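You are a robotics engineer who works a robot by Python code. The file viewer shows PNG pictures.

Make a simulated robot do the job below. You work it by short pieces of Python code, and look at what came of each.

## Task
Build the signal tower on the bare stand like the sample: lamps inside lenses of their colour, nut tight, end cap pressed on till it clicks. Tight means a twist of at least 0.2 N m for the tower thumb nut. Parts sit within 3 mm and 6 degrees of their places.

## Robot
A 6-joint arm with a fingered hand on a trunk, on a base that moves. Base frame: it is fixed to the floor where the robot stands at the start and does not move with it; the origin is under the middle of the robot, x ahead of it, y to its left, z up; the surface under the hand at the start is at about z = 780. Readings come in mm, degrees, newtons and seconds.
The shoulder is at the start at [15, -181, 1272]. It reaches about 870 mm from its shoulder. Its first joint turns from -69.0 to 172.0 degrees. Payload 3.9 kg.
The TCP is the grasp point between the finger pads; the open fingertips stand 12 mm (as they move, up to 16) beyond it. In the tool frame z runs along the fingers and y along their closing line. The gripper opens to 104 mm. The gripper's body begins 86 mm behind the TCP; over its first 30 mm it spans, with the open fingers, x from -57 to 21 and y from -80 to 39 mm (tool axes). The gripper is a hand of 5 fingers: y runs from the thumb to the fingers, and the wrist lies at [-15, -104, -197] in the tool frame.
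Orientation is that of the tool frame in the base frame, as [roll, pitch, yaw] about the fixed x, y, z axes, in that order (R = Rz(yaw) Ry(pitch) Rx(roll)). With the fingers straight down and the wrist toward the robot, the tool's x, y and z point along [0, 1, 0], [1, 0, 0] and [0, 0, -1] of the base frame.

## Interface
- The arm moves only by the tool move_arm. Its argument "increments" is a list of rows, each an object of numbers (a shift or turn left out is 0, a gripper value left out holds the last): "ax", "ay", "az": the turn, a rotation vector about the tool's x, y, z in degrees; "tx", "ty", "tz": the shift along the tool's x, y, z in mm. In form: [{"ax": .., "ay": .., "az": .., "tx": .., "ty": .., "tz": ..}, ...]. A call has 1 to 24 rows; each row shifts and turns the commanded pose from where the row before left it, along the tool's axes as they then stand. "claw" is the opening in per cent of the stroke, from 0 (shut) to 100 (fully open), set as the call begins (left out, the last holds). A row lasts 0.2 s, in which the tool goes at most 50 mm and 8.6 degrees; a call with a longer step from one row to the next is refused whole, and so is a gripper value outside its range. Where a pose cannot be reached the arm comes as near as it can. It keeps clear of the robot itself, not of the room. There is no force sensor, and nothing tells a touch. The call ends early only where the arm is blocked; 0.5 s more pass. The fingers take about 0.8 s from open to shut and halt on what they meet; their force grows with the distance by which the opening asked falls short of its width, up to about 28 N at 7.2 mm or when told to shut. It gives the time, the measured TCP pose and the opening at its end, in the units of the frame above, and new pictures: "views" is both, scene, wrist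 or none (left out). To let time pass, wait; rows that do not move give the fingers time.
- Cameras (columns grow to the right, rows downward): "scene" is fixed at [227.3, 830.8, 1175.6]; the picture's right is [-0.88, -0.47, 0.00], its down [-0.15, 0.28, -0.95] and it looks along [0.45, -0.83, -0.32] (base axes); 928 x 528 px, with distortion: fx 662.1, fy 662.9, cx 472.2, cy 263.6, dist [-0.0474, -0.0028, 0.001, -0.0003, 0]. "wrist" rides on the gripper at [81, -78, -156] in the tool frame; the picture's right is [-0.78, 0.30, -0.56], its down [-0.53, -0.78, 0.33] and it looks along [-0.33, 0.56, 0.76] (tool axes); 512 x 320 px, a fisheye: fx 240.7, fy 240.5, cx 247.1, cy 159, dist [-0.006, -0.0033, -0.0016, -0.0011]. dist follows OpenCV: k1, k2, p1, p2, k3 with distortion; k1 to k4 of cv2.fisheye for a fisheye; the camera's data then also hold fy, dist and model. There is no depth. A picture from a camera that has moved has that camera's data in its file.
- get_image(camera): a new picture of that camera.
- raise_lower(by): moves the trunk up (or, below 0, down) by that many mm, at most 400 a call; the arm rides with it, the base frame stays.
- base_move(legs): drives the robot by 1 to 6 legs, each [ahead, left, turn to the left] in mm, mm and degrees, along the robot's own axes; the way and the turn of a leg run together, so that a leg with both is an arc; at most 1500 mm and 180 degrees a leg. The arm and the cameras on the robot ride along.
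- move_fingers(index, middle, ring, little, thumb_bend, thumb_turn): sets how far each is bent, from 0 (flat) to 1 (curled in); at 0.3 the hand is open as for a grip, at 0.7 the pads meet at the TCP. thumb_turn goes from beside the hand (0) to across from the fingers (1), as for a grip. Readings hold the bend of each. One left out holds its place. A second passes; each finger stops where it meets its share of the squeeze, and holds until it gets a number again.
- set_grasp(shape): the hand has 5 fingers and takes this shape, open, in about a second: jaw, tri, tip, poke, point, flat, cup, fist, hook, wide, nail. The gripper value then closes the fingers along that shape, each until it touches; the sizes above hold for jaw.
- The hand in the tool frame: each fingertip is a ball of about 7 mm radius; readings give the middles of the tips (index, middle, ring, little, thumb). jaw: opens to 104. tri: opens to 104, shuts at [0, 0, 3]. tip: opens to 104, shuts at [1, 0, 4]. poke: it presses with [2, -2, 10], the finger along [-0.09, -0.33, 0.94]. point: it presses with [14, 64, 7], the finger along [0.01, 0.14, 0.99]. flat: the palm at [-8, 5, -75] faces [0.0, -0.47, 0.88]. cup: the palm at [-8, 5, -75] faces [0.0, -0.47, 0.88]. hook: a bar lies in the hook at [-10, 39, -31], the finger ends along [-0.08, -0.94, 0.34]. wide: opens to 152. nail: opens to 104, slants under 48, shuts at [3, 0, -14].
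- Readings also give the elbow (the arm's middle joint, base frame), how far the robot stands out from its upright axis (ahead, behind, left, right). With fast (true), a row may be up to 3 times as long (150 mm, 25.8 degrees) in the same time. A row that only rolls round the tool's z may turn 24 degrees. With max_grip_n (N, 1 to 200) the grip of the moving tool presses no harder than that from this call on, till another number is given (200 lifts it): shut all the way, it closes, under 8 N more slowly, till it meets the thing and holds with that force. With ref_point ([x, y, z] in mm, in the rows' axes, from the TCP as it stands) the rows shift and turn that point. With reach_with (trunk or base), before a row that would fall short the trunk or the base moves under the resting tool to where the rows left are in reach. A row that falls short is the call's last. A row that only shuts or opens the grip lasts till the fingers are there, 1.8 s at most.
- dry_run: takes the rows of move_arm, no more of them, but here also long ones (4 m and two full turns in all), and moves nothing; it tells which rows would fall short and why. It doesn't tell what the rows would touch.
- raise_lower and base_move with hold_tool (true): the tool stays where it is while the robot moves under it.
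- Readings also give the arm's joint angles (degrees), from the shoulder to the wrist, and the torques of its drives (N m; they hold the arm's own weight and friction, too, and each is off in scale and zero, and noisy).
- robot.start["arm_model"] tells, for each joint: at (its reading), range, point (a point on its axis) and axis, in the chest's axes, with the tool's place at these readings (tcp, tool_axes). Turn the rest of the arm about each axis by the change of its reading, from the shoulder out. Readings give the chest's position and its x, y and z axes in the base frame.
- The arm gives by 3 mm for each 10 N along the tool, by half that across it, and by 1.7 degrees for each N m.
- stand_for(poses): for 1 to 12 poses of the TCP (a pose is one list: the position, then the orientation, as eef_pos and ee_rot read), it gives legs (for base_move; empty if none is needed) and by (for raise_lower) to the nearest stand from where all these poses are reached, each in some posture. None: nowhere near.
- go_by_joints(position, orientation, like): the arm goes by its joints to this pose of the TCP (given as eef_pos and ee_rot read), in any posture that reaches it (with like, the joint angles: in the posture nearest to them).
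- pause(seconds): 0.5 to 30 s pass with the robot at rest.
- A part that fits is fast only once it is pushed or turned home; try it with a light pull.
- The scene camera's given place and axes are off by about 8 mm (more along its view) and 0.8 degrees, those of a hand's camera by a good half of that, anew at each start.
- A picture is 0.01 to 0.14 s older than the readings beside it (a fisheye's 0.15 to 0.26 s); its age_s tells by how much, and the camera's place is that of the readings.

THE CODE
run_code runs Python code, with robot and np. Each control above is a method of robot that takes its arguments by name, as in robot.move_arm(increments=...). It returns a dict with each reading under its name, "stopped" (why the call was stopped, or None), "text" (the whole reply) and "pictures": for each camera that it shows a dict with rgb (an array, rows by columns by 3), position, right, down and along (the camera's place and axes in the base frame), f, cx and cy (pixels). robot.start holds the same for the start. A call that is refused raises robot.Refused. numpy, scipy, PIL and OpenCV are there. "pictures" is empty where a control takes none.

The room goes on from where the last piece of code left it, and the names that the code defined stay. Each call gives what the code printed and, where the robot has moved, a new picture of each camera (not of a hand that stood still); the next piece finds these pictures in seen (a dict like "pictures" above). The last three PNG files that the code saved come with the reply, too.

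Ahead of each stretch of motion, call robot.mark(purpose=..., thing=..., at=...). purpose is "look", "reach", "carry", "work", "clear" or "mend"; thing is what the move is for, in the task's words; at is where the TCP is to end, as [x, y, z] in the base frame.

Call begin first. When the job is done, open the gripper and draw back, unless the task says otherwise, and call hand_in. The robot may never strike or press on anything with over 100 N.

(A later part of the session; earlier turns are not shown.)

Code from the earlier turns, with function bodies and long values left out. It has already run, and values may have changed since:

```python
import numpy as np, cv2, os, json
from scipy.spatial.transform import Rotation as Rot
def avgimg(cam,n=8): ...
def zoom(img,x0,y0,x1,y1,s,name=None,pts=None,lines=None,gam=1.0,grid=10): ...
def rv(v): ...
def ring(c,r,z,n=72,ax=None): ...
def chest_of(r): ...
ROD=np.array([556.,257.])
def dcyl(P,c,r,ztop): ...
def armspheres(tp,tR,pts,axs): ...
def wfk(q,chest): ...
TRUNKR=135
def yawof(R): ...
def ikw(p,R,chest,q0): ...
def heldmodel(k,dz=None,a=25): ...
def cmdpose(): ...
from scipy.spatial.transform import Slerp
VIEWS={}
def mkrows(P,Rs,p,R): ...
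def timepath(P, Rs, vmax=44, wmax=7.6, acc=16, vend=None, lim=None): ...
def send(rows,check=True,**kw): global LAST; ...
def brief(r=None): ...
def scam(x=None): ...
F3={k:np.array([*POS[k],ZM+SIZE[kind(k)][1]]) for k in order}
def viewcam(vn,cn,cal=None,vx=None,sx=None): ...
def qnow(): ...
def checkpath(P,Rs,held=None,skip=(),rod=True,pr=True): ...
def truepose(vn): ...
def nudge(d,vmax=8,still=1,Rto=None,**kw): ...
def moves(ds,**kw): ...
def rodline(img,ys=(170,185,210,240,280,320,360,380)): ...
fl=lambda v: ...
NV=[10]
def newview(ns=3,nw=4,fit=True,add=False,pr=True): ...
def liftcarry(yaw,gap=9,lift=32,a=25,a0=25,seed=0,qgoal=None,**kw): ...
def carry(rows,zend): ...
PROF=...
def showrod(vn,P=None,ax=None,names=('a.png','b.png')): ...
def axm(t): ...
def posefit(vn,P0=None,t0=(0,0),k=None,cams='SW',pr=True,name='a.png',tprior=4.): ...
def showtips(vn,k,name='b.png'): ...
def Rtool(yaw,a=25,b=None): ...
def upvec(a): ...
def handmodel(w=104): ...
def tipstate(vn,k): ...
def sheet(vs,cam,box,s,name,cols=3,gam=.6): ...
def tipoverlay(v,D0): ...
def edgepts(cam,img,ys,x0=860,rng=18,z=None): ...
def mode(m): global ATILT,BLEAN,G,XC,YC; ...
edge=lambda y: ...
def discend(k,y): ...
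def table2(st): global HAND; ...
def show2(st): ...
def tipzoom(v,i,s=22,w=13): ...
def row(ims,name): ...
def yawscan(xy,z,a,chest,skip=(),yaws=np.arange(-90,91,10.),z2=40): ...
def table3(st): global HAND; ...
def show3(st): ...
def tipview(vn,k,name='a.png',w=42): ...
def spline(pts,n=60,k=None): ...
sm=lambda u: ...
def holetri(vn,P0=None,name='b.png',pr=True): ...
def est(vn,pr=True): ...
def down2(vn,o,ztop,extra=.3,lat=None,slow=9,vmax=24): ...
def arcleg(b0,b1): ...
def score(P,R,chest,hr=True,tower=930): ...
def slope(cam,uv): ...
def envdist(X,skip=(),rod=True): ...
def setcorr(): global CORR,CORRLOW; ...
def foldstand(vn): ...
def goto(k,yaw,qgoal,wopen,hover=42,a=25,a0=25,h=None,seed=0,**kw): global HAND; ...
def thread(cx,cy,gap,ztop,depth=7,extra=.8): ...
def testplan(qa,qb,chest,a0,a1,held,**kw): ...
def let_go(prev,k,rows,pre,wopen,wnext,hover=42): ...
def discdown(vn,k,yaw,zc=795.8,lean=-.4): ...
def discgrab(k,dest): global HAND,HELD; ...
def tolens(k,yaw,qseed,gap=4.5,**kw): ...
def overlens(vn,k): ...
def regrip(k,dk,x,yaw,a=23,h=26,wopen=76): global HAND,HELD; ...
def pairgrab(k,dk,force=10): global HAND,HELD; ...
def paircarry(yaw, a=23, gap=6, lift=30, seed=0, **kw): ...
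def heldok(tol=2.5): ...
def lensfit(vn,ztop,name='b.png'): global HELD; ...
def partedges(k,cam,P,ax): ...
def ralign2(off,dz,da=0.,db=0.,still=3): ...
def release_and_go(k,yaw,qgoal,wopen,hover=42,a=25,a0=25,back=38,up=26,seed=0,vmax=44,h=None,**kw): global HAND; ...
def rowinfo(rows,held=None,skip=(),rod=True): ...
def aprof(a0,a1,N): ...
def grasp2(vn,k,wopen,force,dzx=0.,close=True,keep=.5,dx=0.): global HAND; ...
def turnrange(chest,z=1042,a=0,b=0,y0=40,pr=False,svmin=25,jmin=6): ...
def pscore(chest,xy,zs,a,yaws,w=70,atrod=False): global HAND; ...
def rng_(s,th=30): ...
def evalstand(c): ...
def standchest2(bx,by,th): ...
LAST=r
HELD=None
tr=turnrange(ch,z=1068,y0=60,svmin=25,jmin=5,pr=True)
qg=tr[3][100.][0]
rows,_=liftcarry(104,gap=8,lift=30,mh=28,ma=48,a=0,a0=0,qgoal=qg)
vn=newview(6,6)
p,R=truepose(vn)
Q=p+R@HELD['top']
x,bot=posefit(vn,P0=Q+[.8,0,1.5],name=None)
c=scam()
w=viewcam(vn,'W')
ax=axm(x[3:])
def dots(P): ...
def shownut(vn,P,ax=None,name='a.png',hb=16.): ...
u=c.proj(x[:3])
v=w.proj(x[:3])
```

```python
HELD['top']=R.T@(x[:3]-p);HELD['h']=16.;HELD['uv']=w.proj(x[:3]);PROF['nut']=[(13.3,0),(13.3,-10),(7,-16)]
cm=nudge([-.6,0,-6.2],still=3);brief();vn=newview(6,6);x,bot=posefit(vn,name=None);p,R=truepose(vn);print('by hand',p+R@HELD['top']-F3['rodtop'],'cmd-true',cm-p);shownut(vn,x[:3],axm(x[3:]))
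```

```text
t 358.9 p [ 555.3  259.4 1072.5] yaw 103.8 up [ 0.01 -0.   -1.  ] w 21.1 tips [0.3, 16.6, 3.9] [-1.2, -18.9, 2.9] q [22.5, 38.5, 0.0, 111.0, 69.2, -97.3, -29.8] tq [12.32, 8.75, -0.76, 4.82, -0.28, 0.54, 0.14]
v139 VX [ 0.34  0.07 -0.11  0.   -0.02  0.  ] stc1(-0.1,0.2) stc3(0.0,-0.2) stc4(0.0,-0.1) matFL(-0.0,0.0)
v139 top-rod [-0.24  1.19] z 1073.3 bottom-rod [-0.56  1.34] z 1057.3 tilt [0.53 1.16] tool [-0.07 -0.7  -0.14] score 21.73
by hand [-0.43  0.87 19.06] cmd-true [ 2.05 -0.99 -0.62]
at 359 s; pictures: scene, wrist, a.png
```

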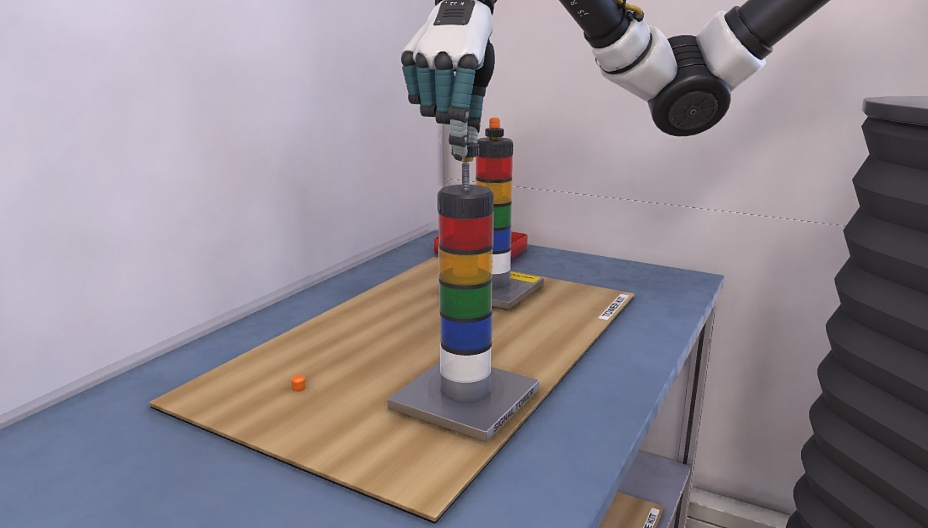

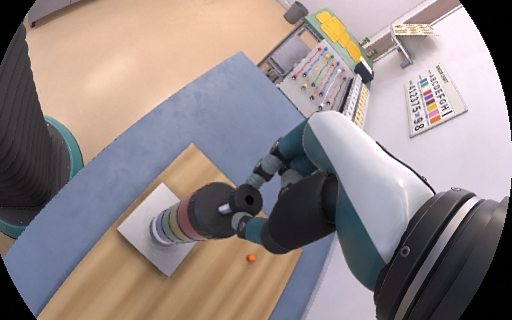

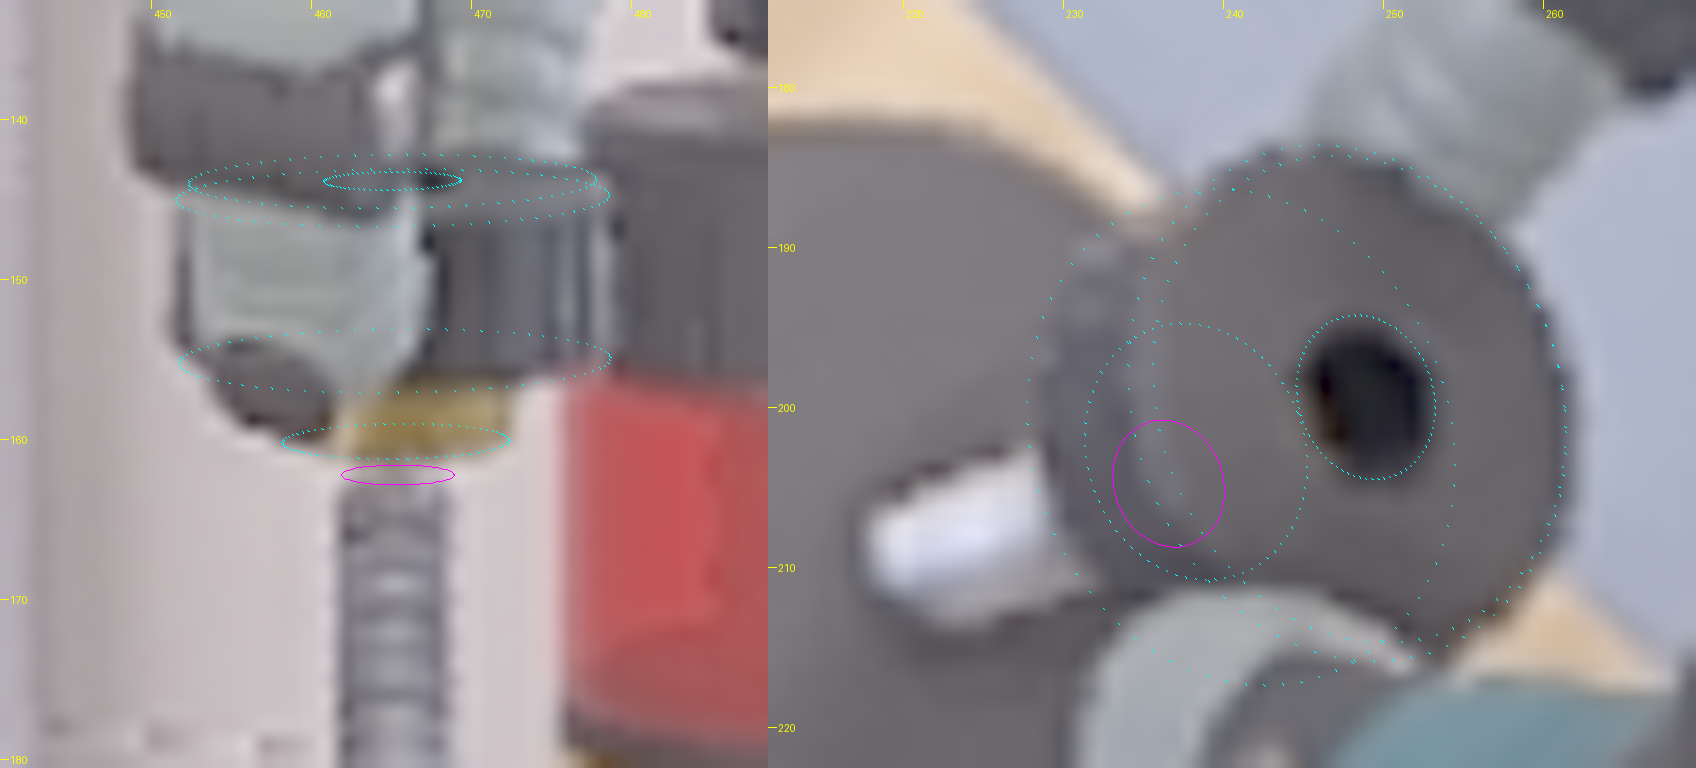

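```python
def rodwrist(vn,zs=(1030,1033,1036,1039),name=None):
    w=viewcam(vn,'W');img=VIEWS[vn]['W']['fl'];g=img.mean(2).astype(np.float32);out=[]
    ax=np.array([[*F3['rodtop'][:2],z] for z in zs]);U=w.proj(ax);d=U[-1]-U[0];d/=np.linalg.norm(d);n=np.array([-d[1],d[0]]);s=np.linspace(-8,8,65)
    for u in U:
        q=u+np.outer(s,n);f=cv2.remap(g,q[None,:,0].astype(np.float32),q[None,:,1].astype(np.float32),cv2.INTER_CUBIC)[0];df=np.gradient(f)
        out.append((s[np.argmax(df*(s<-1))],s[np.argmin(df*(s>1))]))
    out=np.array(out);print('edges',out.tolist(),'centre px',out.mean(1),'n',n)
    P=ax.mean(0);J=np.array([(w.proj(P+e)-w.proj(P))@n for e in np.eye(3)[:2]]);print('px per mm',J,'-> shift',np.median(out.mean(1))*J/(J@J))
rodwrist(vn)
w=viewcam(vn,'W');L=[(w.proj(np.array([[*F3['rodtop'][:2],z] for z in (1028,1055)])),(255,0,255))]+[w.proj(ring([*F3['rodtop'][:2],z],3.5,0)) for z in (1028,1040)]+[w.proj(ring([*F3['rodtop'][:2],1028],24,0)),w.proj(ring([*F3['rodtop'][:2],1024],28,0))]
zoom(VIEWS[vn]['W']['fl'],180,170,275,250,12,'a.png',lines=L,gam=.6)
```

```text
edges [[-4.75, 3.75], [-4.25, 4.0], [-4.75, 4.25], [-4.5, 4.25]] centre px [-0.5  -0.12 -0.25 -0.12] n [0.33 0.95]
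px per mm [ 0.91 -0.56] -> shift [-0.15  0.09]
at 359 s; pictures: a.png
```

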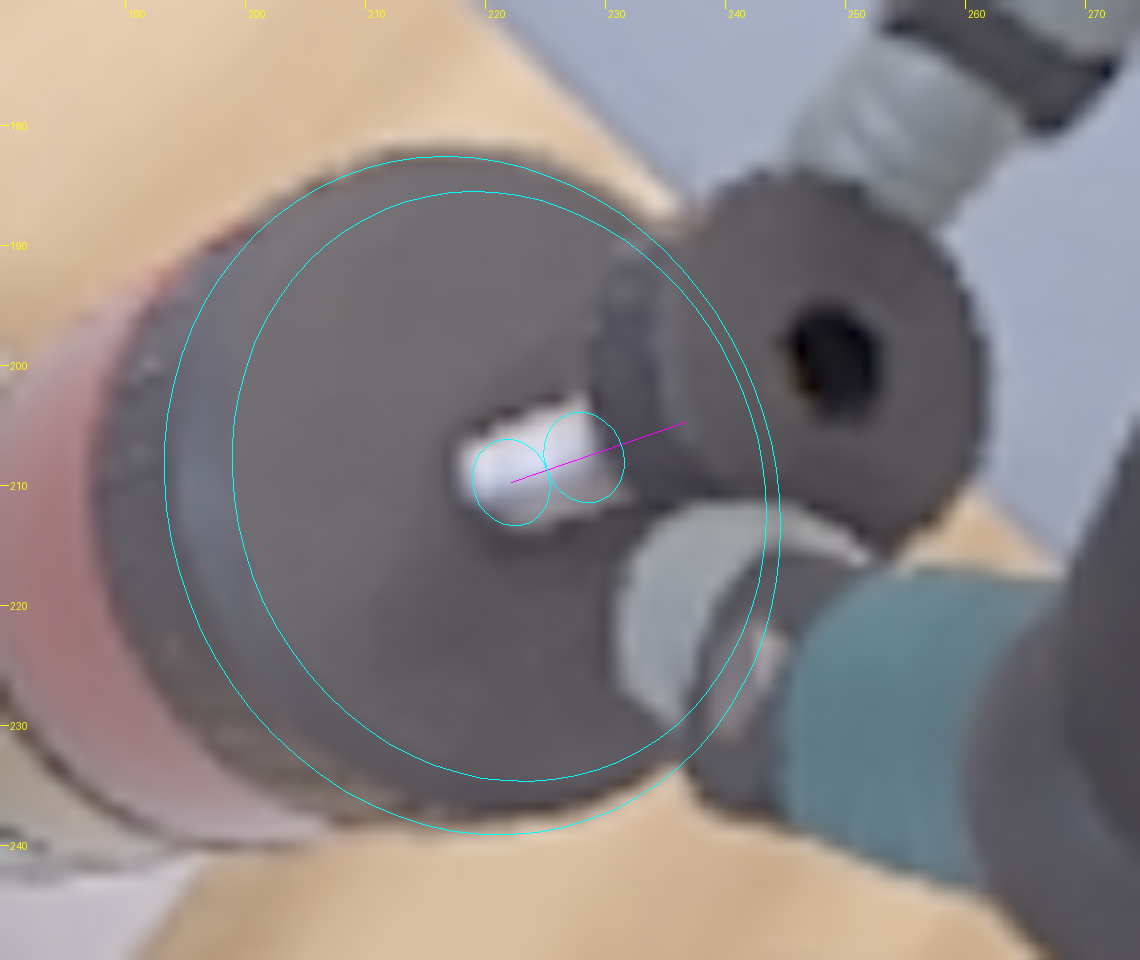

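```python
tq0=np.array(LAST['joint torques']);z0=truepose(vn)[0][2]
cm=moves([[-.05,-.4,-1.],[0,0,-1.4],[0,0,-1.4],[0,0,-1.4],[0,0,0],[0,0,0]]);brief();vn=newview(6,6);x,bot=posefit(vn,name=None);p,R=truepose(vn)
print('by hand',p+R@HELD['top']-F3['rodtop'],'cmd-true',cm-p,'sank',z0-p[2],'dtq',np.array(LAST['joint torques'])-tq0);shownut(vn,x[:3],axm(x[3:]))
```

```text
t 360.2 p [ 555.5  258.3 1068.8] yaw 103.8 up [ 0.01 -0.   -1.  ] w 21.7 tips [-0.6, 17.0, 4.2] [-0.3, -18.9, 2.8] q [22.1, 38.3, 0.0, 110.3, 68.9, -96.8, -30.6] tq [12.18, 7.9, -0.67, 4.52, -0.45, 0.43, 0.02]
v140 VX [ 0.3  -1.08  0.02 -0.05 -0.02 -0.03] stc1(0.1,-0.1) stc3(-0.0,-0.0) stc4(0.2,-0.1) matFL(-0.3,-0.0)
v140 top-rod [0.66 1.45] z 1068.0 bottom-rod [-0.58  0.94] z 1052.1 tilt [-1.85  4.41] tool [ 0.3  -0.09 -0.51] score 20.64
by hand [ 0.98  0.61 13.42] cmd-true [ 0.8  -1.24  0.03] sank 5.643920098832268 dtq [-0.14 -0.85  0.09 -0.3  -0.17 -0.11 -0.12]
at 360 s; pictures: scene, wrist, a.png
```

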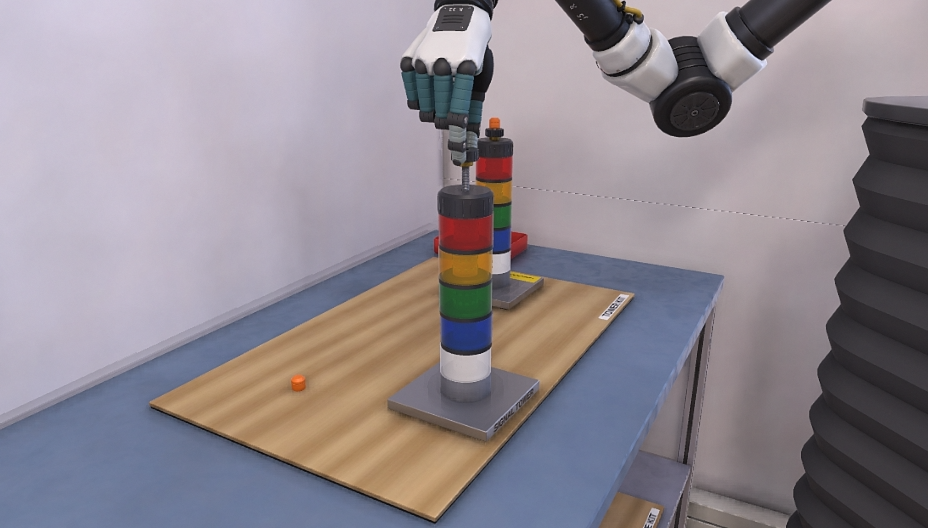

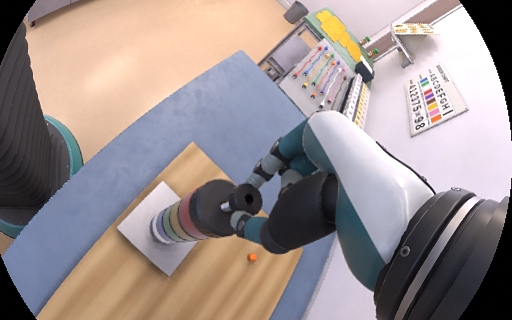

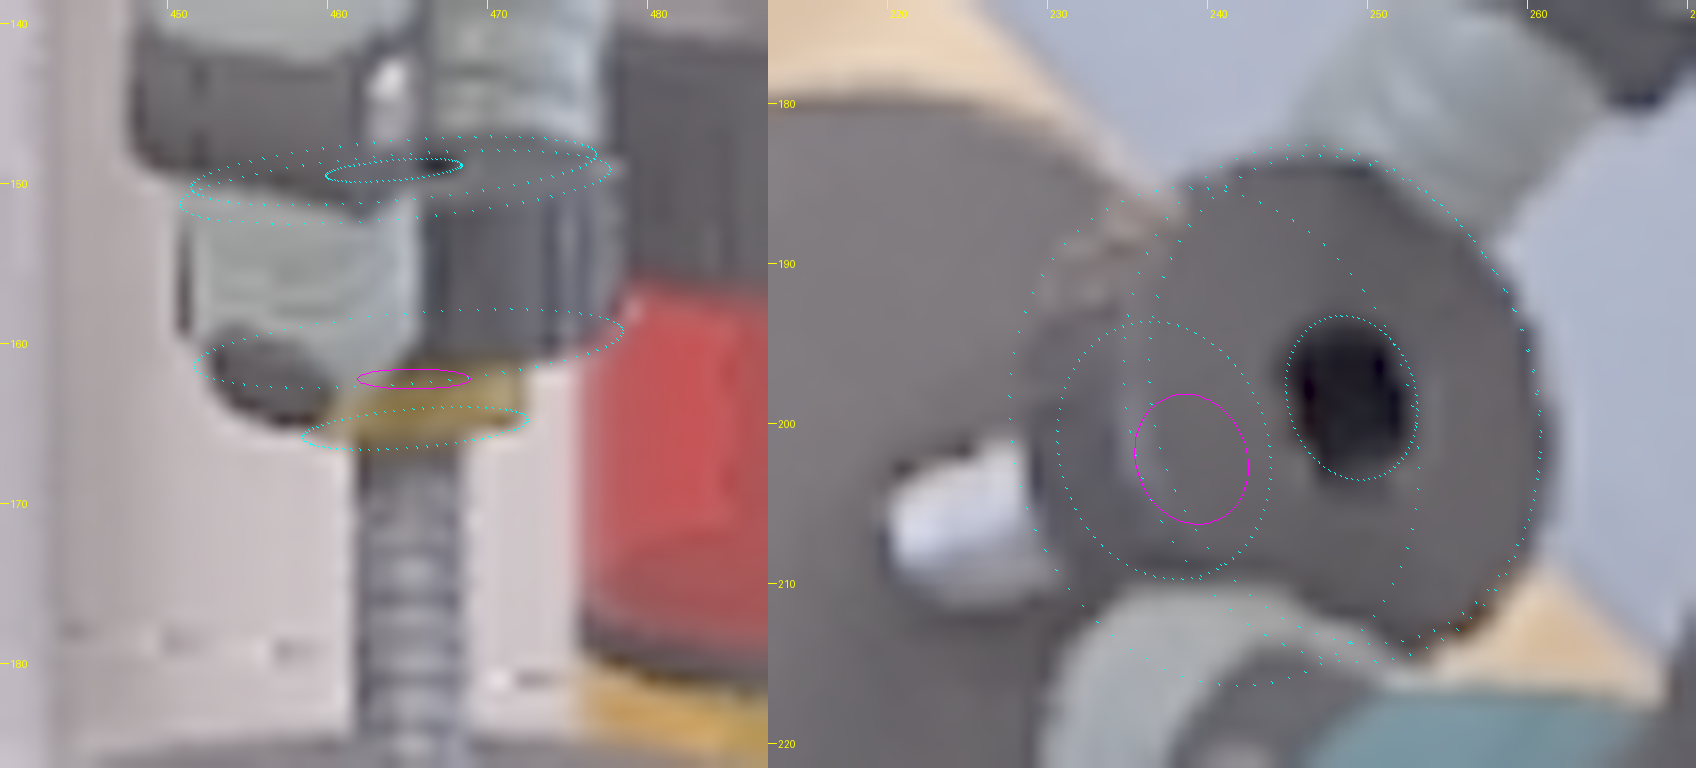

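```python
def nutstep(ds):
    tq0=np.array(LAST['joint torques']);z0=truepose('v%d'%NV[0])[0][2]
    cm=moves(ds);brief();vn=newview(6,6);x,bot=posefit(vn,name=None);p,R=truepose(vn)
    print('by hand',p+R@HELD['top']-F3['rodtop'],'cmd-true',cm-p,'sank %.1f'%(z0-p[2]),'dtq',np.array(LAST['joint torques'])-tq0);shownut(vn,x[:3],axm(x[3:]));return vn,x
vn,x=nutstep([[-.6,-.5,-1.],[0,0,-2],[0,0,-2],[0,0,0],[0,0,0]])
```

```text
t 361.3 p [ 555.2  257.  1062.2] yaw 103.8 up [ 0.01 -0.   -1.  ] w 21.7 tips [-0.6, 17.0, 4.2] [-0.3, -18.9, 2.8] q [21.4, 38.2, 0.0, 110.4, 68.5, -96.3, -31.0] tq [11.42, 8.02, -0.85, 5.05, -0.24, 0.46, 0.08]
v141 VX [ 0.2   0.03  0.23  0.01 -0.02 -0.  ] stc1(-0.1,0.0) stc3(0.0,-0.0) stc4(0.2,-0.1) matFL(-0.2,0.1)
v141 top-rod [0.56 0.34] z 1062.9 bottom-rod [-0.31 -0.09] z 1047.0 tilt [-1.55  3.1 ] tool [ 0.91 -0.61 -1.02] score 20.56
by hand [1.35 0.15 7.85] cmd-true [-0.31 -1.16  0.53] sank 5.6 dtq [-0.76  0.12 -0.18  0.53  0.21  0.03  0.06]
at 361 s; pictures: scene, wrist, a.png
```

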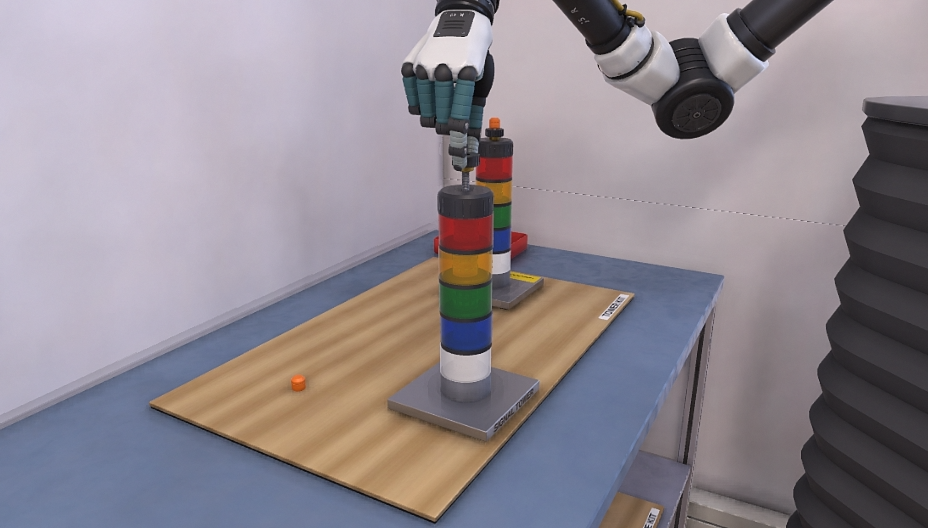

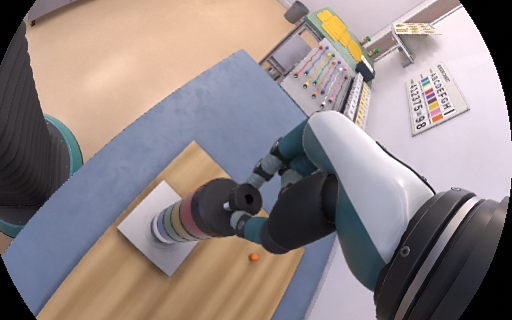

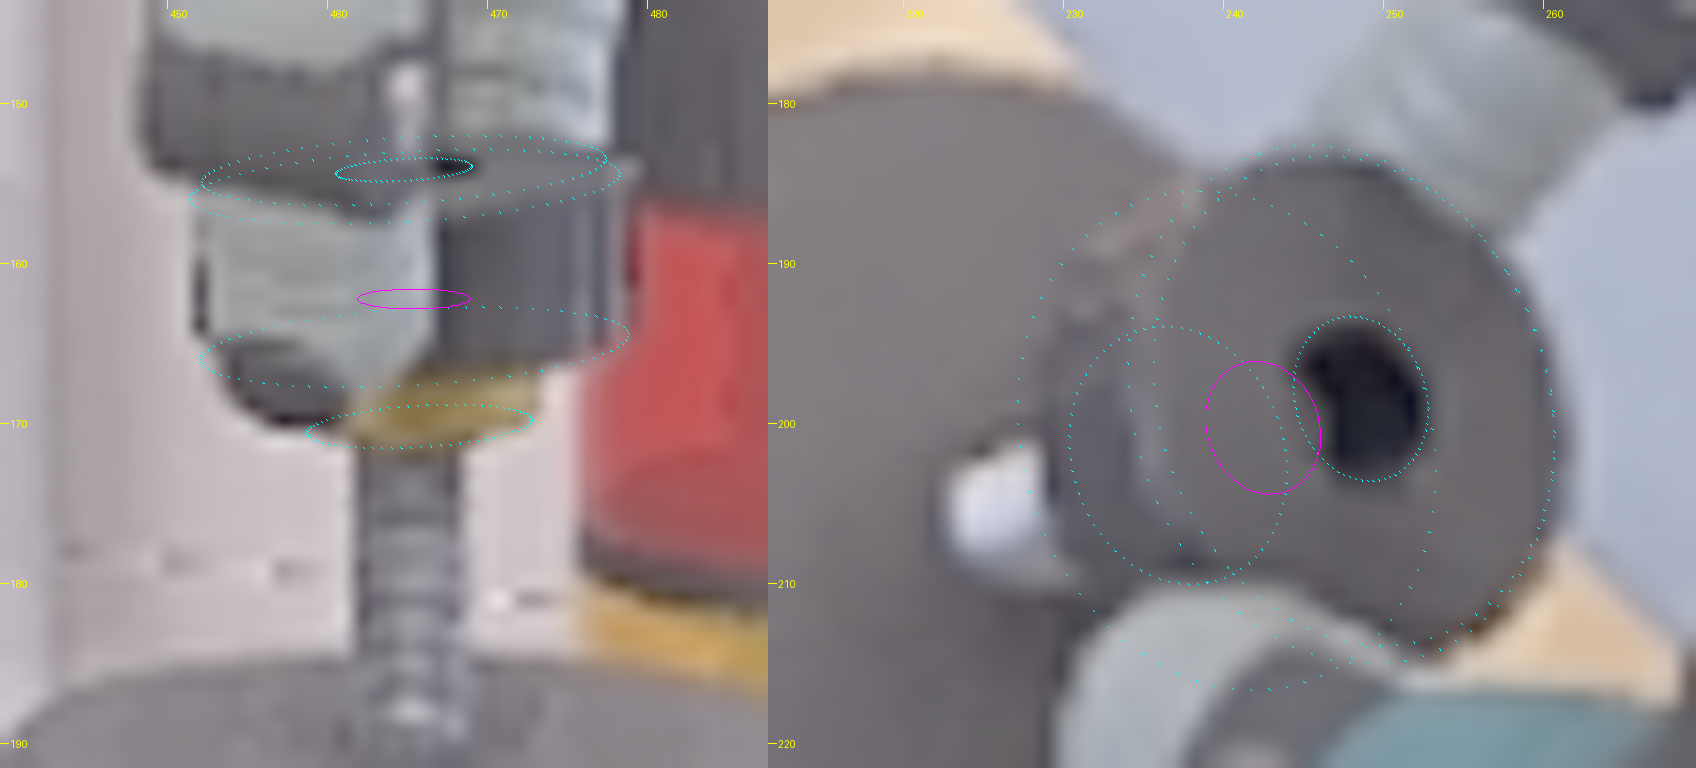

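```python
def nutmove(d,Rt=None,n=3,still=2):
    tq0=np.array(LAST['joint torques']);z0=truepose('v%d'%NV[0])[0][2];pc,Rc=cmdpose();Rt=Rc if Rt is None else Rt;g=np.array([.3,-.9,4.])
    t=np.linspace(0,1,n+1)[1:];Rs=Slerp([0,1],Rot.from_matrix([Rc,Rt]))(t).as_matrix();d=np.array(d,float);P=pc+Rc@g+np.outer(np.minimum(1,t*2),[d[0],d[1],0])+np.outer(t,[0,0,d[2]])-Rs@g
    send(mkrows(P,Rs,pc,Rc)+[{}]*still);brief();vn=newview(6,6);x,bot=posefit(vn,name=None);p,R=truepose(vn)
    print('by hand',p+R@HELD['top']-F3['rodtop'],'cmd-true',P[-1]-p,'sank %.1f'%(z0-p[2]),'dtq',np.array(LAST['joint torques'])-tq0);shownut(vn,x[:3],axm(x[3:]));return vn,x
pc,Rc=cmdpose();print(Rc[2],yawof(Rc))
vn,x=nutmove([-.3,-.1,-6],rv([0,-2.,0])@Rc)
```

```text
[ 0.  0. -1.] 104.0121519092812
t 362.4 p [ 555.5  258.2 1056.8] yaw 103.9 up [-0.04 -0.01 -1.  ] w 21.3 tips [-0.2, 16.1, 3.9] [-0.7, -19.0, 2.7] q [20.0, 37.6, 0.0, 111.8, 66.0, -95.2, -32.0] tq [11.36, 8.2, -0.98, 4.91, -0.39, 0.47, 0.01]
v142 VX [ 0.18  0.1  -0.05  0.01 -0.01 -0.03] stc1(0.1,0.2) stc3(-0.1,-0.1) stc4(0.1,-0.0) matFL(-0.3,-0.1)
v142 top-rod [0.77 1.86] z 1057.3 bottom-rod [-0.68  0.96] z 1041.4 tilt [-3.23  5.21] tool [-0.39  0.57  0.58] score 20.56
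by hand [0.53 0.23 3.81] cmd-true [-0.11 -1.28 -1.43] sank 4.0 dtq [-0.06  0.18 -0.13 -0.14 -0.15  0.01 -0.07]
at 362 s; pictures: scene, wrist, a.png
```

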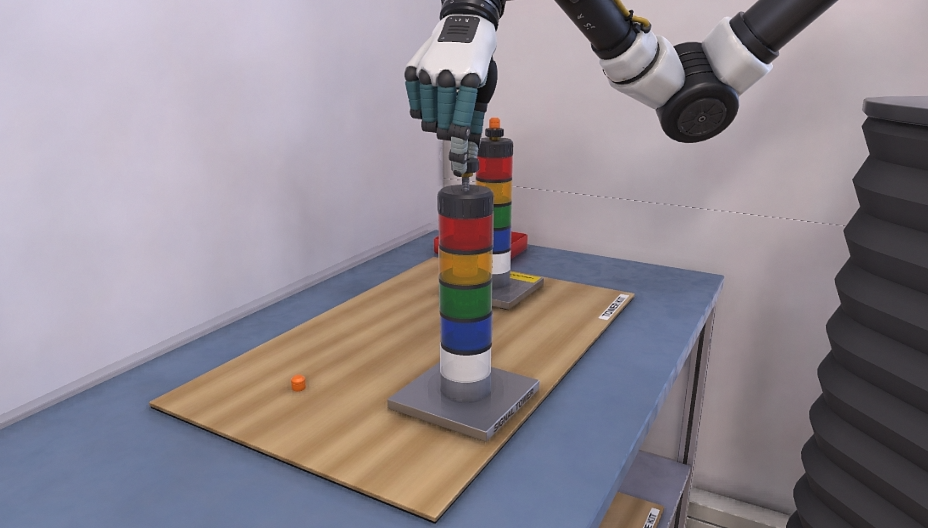

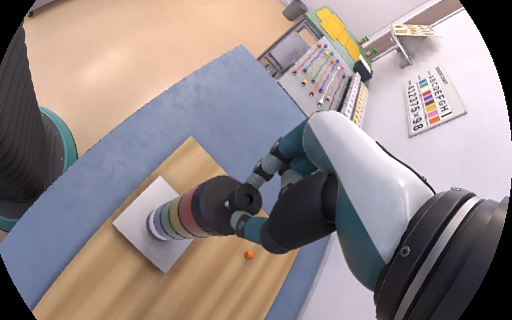

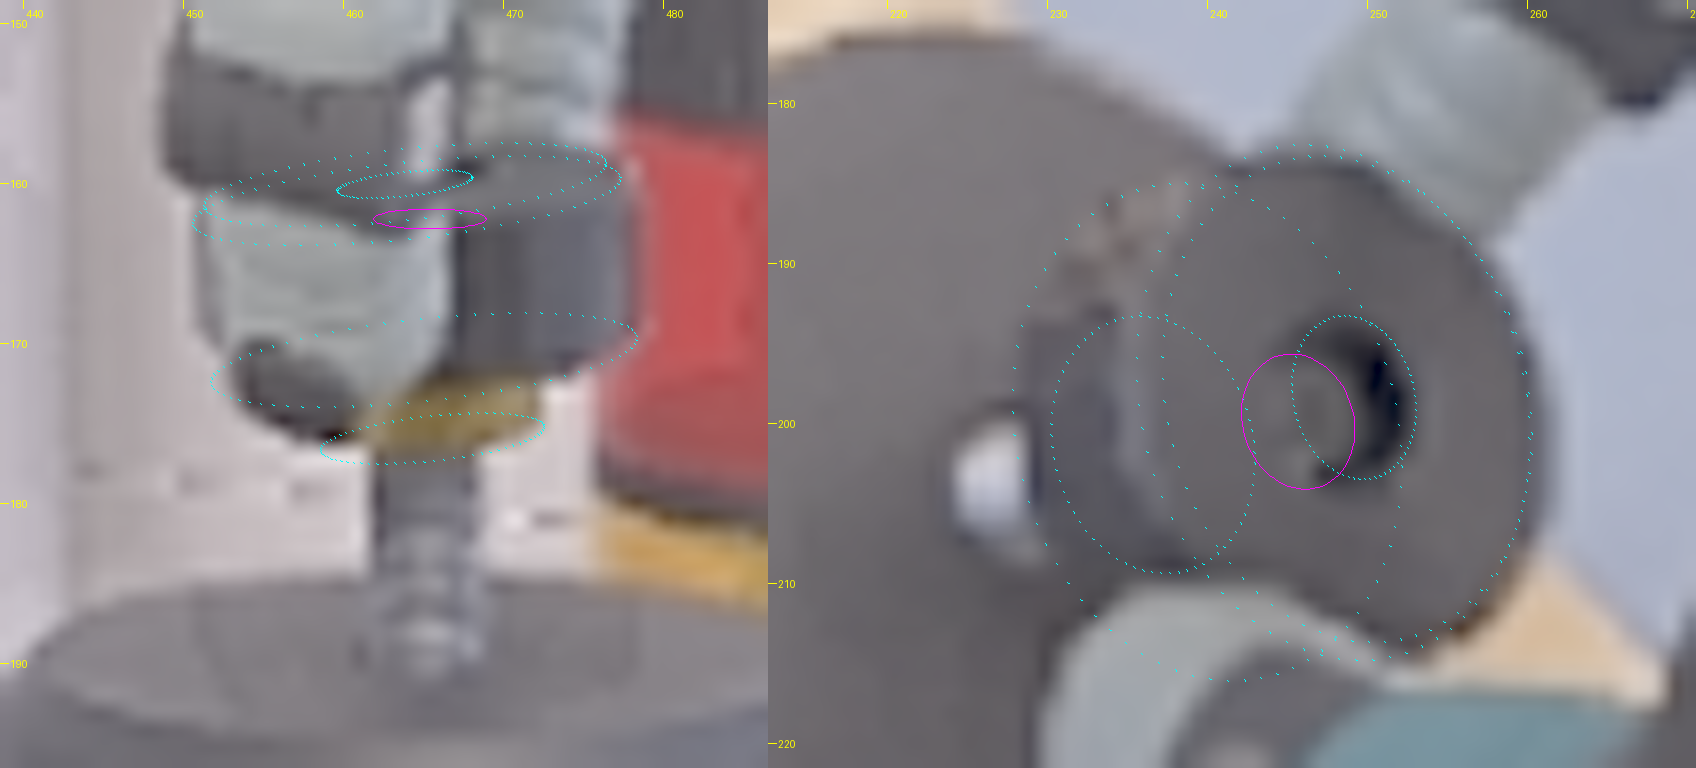

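```python
vn,x=nutmove([-.7,-.5,-5],Rtool(104,0))
```

```text
t 363.5 p [ 554.5  257.5 1052.9] yaw 103.8 up [-0. -0. -1.] w 20.6 tips [-0.3, 17.6, 4.0] [-0.7, -19.0, 2.7] q [20.2, 37.7, 0.0, 110.3, 67.5, -95.3, -32.0] tq [11.43, 8.0, -0.62, 5.04, -0.37, 0.46, 0.05]
v143 VX [ 1.23  0.01  0.35  0.02 -0.07 -0.01] stc1(-0.1,-0.0) stc3(-0.0,-0.1) stc4(0.0,-0.1) matFL(-0.2,0.2)
v143 top-rod [1.41 0.46] z 1052.8 bottom-rod [ 0.42 -0.22] z 1036.9 tilt [-2.46  3.56] tool [-0.91 -0.38 -0.21] score 20.93
by hand [ 0.49 -0.37 -1.47] cmd-true [-0.42 -1.23 -1.2 ] sank 5.3 dtq [ 0.07 -0.2   0.36  0.13  0.02 -0.01  0.04]
at 364 s; pictures: scene, wrist, a.png
```

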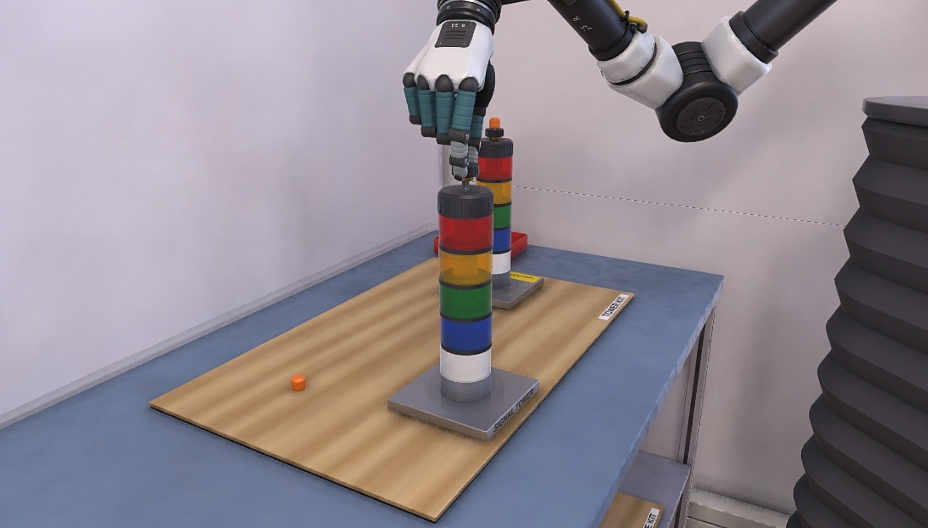

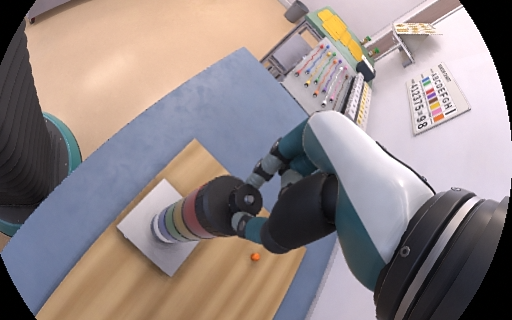

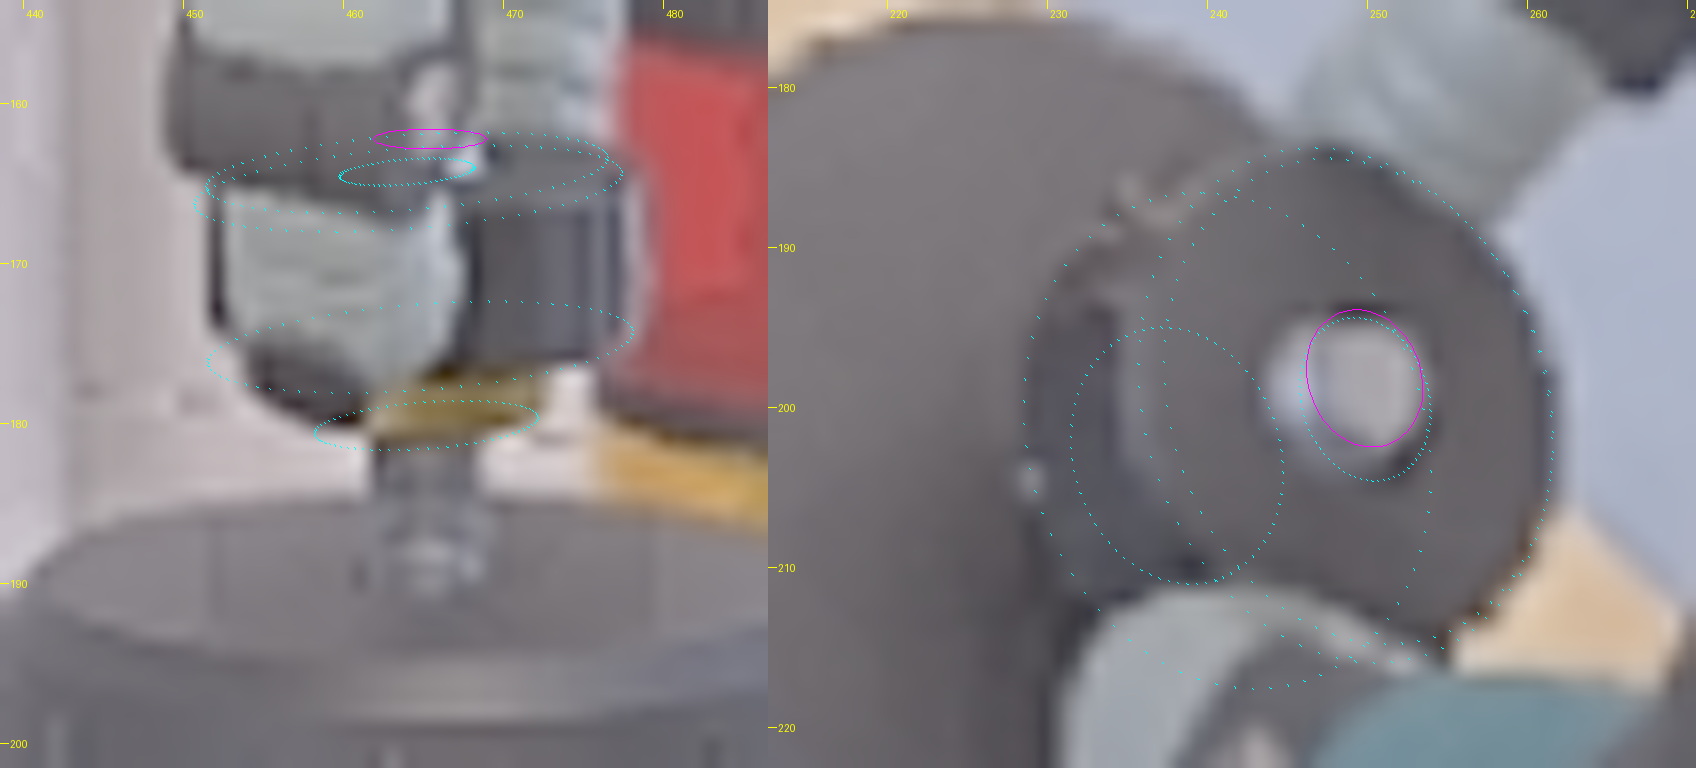

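```python
vn,x=nutmove([-.2,0,-5])
```

```text
t 364.6 p [ 554.2  258.5 1047. ] yaw 103.8 up [-0.01 -0.   -1.  ] w 20.4 tips [-0.3, 17.6, 4.0] [-0.4, -19.3, 2.5] q [19.9, 37.2, 0.0, 110.0, 66.9, -94.9, -32.6] tq [10.82, 7.51, -0.99, 4.5, -0.27, 0.21, 0.03]
v144 VX [ 0.68 -0.43  0.33 -0.01 -0.04 -0.03] stc1(0.0,-0.1) stc3(-0.1,-0.0) stc4(0.2,-0.2) matFL(-0.3,0.1)
v144 top-rod [0.93 0.52] z 1048.6 bottom-rod [-0.32  0.21] z 1032.7 tilt [-1.09  4.51] tool [-0.45 -1.31 -1.68] score 20.81
by hand [ 0.24  0.68 -7.14] cmd-true [-0.38 -2.34 -0.74] sank 5.7 dtq [-0.61 -0.49 -0.37 -0.54  0.1  -0.25 -0.02]
at 365 s; pictures: scene, wrist, a.png
```

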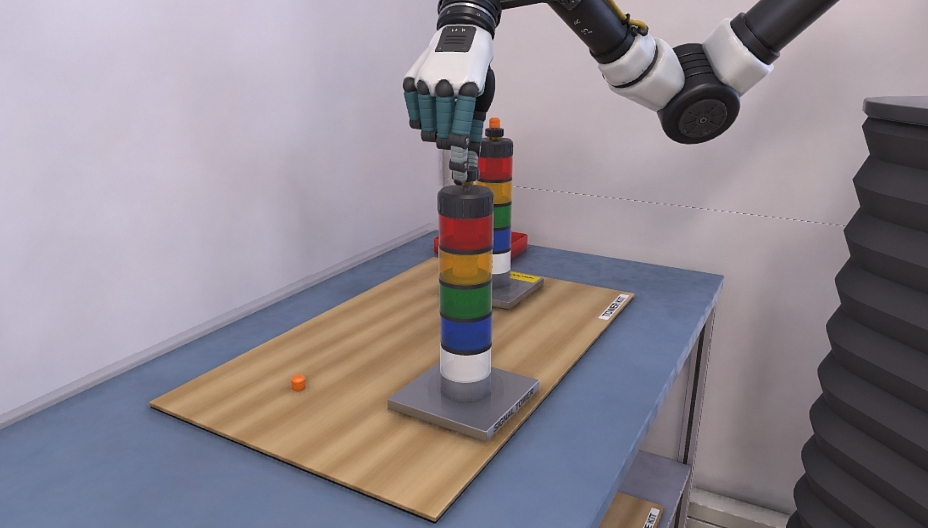

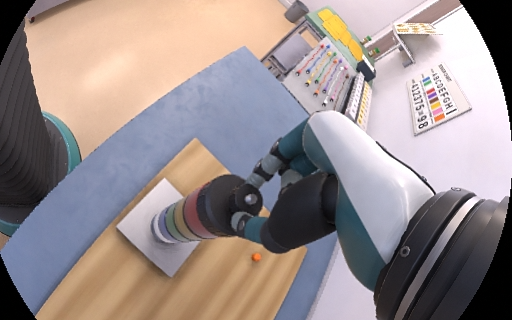

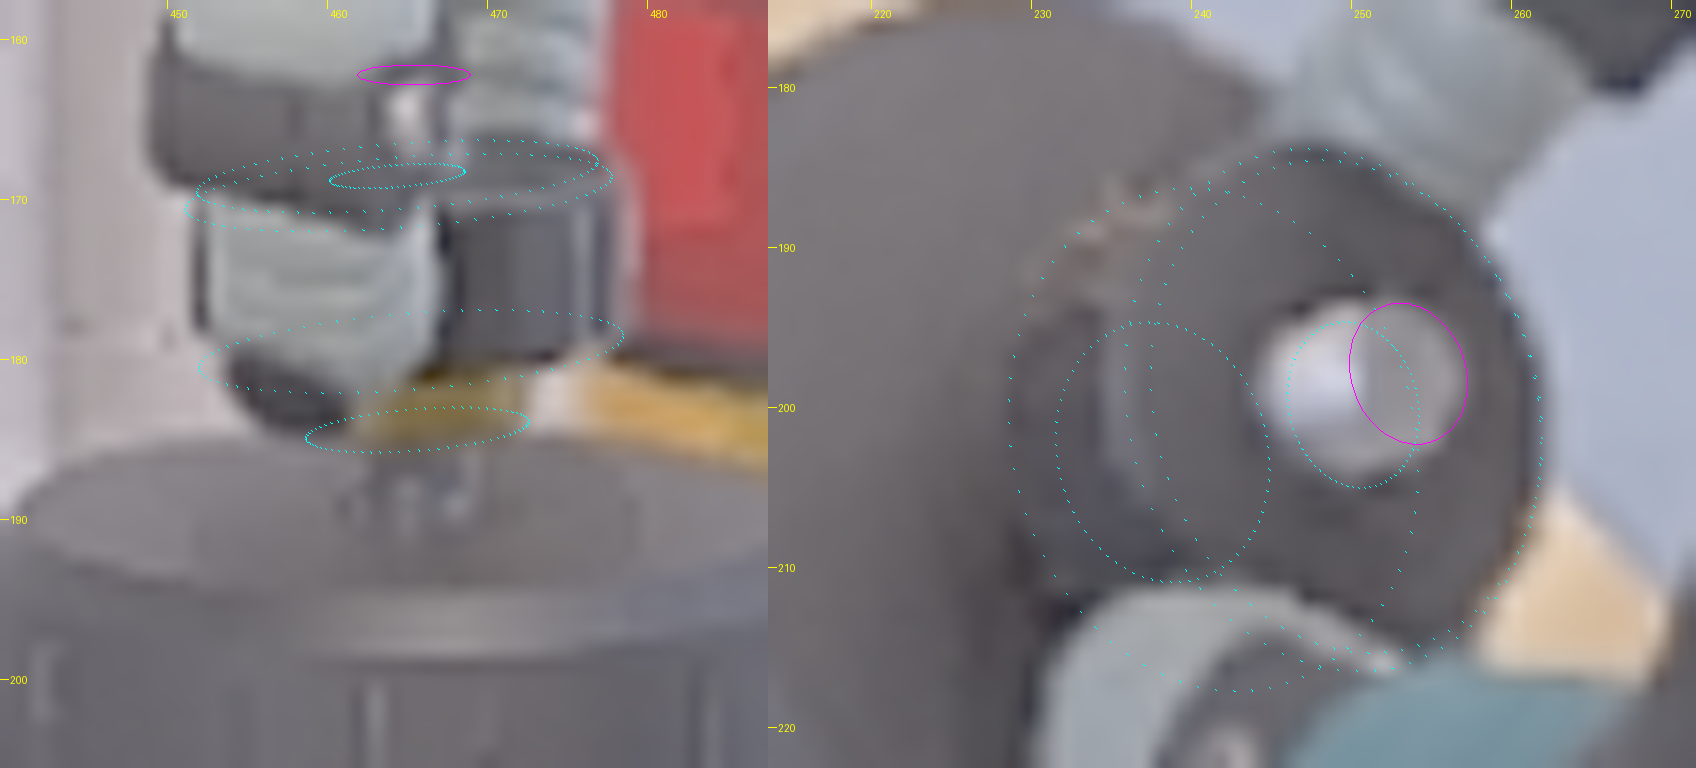

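```python
PIV=np.array([0.,-1.0,0.]);AXC=F3['rodtop'][:2]+[.3,-.4]
def turnrows(y1,dz,axc=None,wmax=8.4,still=2,blend=.25,piv=None):
    axc=AXC if axc is None else axc;piv=PIV if piv is None else piv
    pc,Rc=cmdpose();y0=float(yawof(Rc));t=np.linspace(0,1,200);Rs=np.array([Rtool(y0+(y1-y0)*s,0) for s in t])
    e0=Rot.from_matrix(Rc@Rs[0].T).as_rotvec();Rs=Rot.from_rotvec(np.outer(1-sm(t/blend),e0)).as_matrix()@Rs
    g0=pc+Rc@piv;Pg=g0+np.outer(sm(t/blend),[*(axc-g0[:2]),0])+np.outer(t,[0,0,dz]);P=Pg-Rs@piv
    P,Rs=timepath(P,Rs,vmax=44,wmax=wmax,acc=16);Q=checkpath(P,Rs,rod=False);print('from',round(y0),'shift',axc-g0[:2],'end q',Q[-1].round())
    return mkrows(P,Rs,pc,Rc)+[{}]*still
def nutlook(name='a.png'):
    vn=newview(6,6);p,R=truepose(vn);x,bot=posefit(vn,P0=np.array([*F3['rodtop'][:2],NUTZ[-1]]),name=None,tprior=2.);print('rod in tool',R.T@(np.array([*F3['rodtop'][:2],x[2]])-p),'cmd-true',cmdpose()[0]-p,'rodline',rodline(VIEWS[vn]['S']['fl'],(164,)));shownut(vn,x[:3],axm(x[3:]),name);NUTZ.append(x[2]);return vn,x
NUTZ=[x[2]];rows=turnrows(-26,-1.1);print(len(rows),robot.dry_run(increments=rows)['text'][:200])
```

```text
rows 18 ikerr 0.1 {'arm': 125, 'hand': 233, 'own': 22, 'sv': 58, 'jm': 6, 'L': 3, 'turn': 128} max dq [2. 5. 0. 3. 9. 2. 8.]
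from 104 shift [0.34 1.3 ] end q [  26.   -5.    0.  100.  -43. -109.   56.]
20 every row is in reach
fingertips at the last pose, as now bent (base frame): [[571.0, 250.0, 1041.0], [549.0, 251.0, 1104.0], [541.0, 236.0, 1110.0], [534.0, 226.0, 1116.0], [538.0, 265.0, 1042.0]]
at 365 s; pictures: scene, wrist
```

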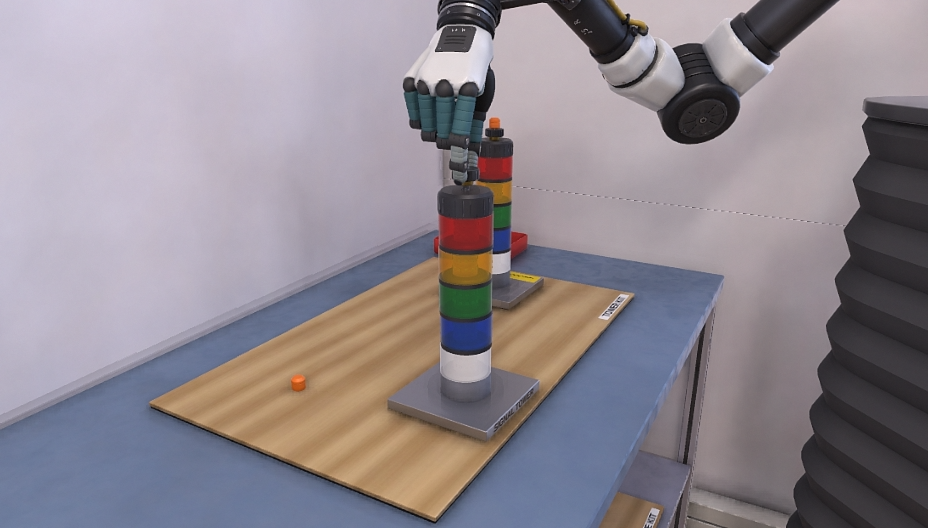

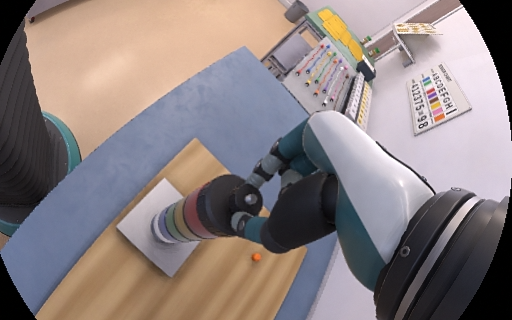

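```python
ch=chest_of(LAST);print(TRUNKR);b=ch[0]+ch[1][:,0]*27;print(b,LAST['robot x, y, heading'])
q=qnow()
for y in (104,70,40,20,10,0,-10,-20,-26):
    R=Rtool(y,0);q,e=ikw(np.array([*ROD,1046.]),R,ch,q);tp,tR,pts,axs=wfk(q,ch);A_,ra,_,_=armspheres(tp,tR,pts,axs);q=q[0]
    d1=(dcyl(A_[:,4:],b,TRUNKR,1113)-ra[4:]);d2=(dcyl(A_[:,4:],b-ch[1][:,0]*27,100,1480)-ra[4:])
    print(y,q.round(),'elbow',pts[0,2].round(),'bellows %.0f (%d) chest %.0f'%(d1.min(),d1.argmin()+4,d2.min()),'r %.0f'%np.linalg.norm(pts[0,2,:2]-b[:2]))
c=scam();im=avgimg('scene',2);zoom(im['fl'],600,0,928,528,1.8,'a.png',lines=[c.proj(ring([*b[:2],z],TRUNKR,0)) for z in (1113,1035,950)],grid=50)
```

```text
135
[  27.88  106.13 1346.98] [29.5, 110.8, 48.6]
104 [ 20.  38.   0. 110.  68. -94. -33.] elbow [ 399.  -52. 1113.] bellows 170 (4) chest 201 r 403
70 [ 13.  32.   0. 120.  42. -90.  -1.] elbow [ 362.  -53. 1082.] bellows 142 (4) chest 178 r 370
40 [ 14.  15.   0. 121.   9. -99.  14.] elbow [ 307.   19. 1046.] bellows 81 (6) chest 125 r 292
20 [  17.    5.    0.  117.  -12. -101.   23.] elbow [ 274.   72. 1042.] bellows 39 (6) chest 91 r 249
10 [  19.    1.    0.  114.  -21. -102.   28.] elbow [ 263.   93. 1044.] bellows 27 (6) chest 81 r 236
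0 [  20.   -2.    0.  111.  -29. -103.   35.] elbow [ 257.  111. 1048.] bellows 21 (6) chest 77 r 229
-10 [  22.   -4.    0.  107.  -36. -104.   42.] elbow [ 254.  126. 1054.] bellows 20 (6) chest 77 r 227
-20 [  24.   -5.    0.  102.  -41. -107.   50.] elbow [ 256.  138. 1060.] bellows 24 (6) chest 79 r 230
-26 [  26.   -5.    0.  100.  -44. -109.   56.] elbow [ 258.  144. 1064.] bellows 28 (6) chest 81 r 234
at 365 s; pictures: a.png
```

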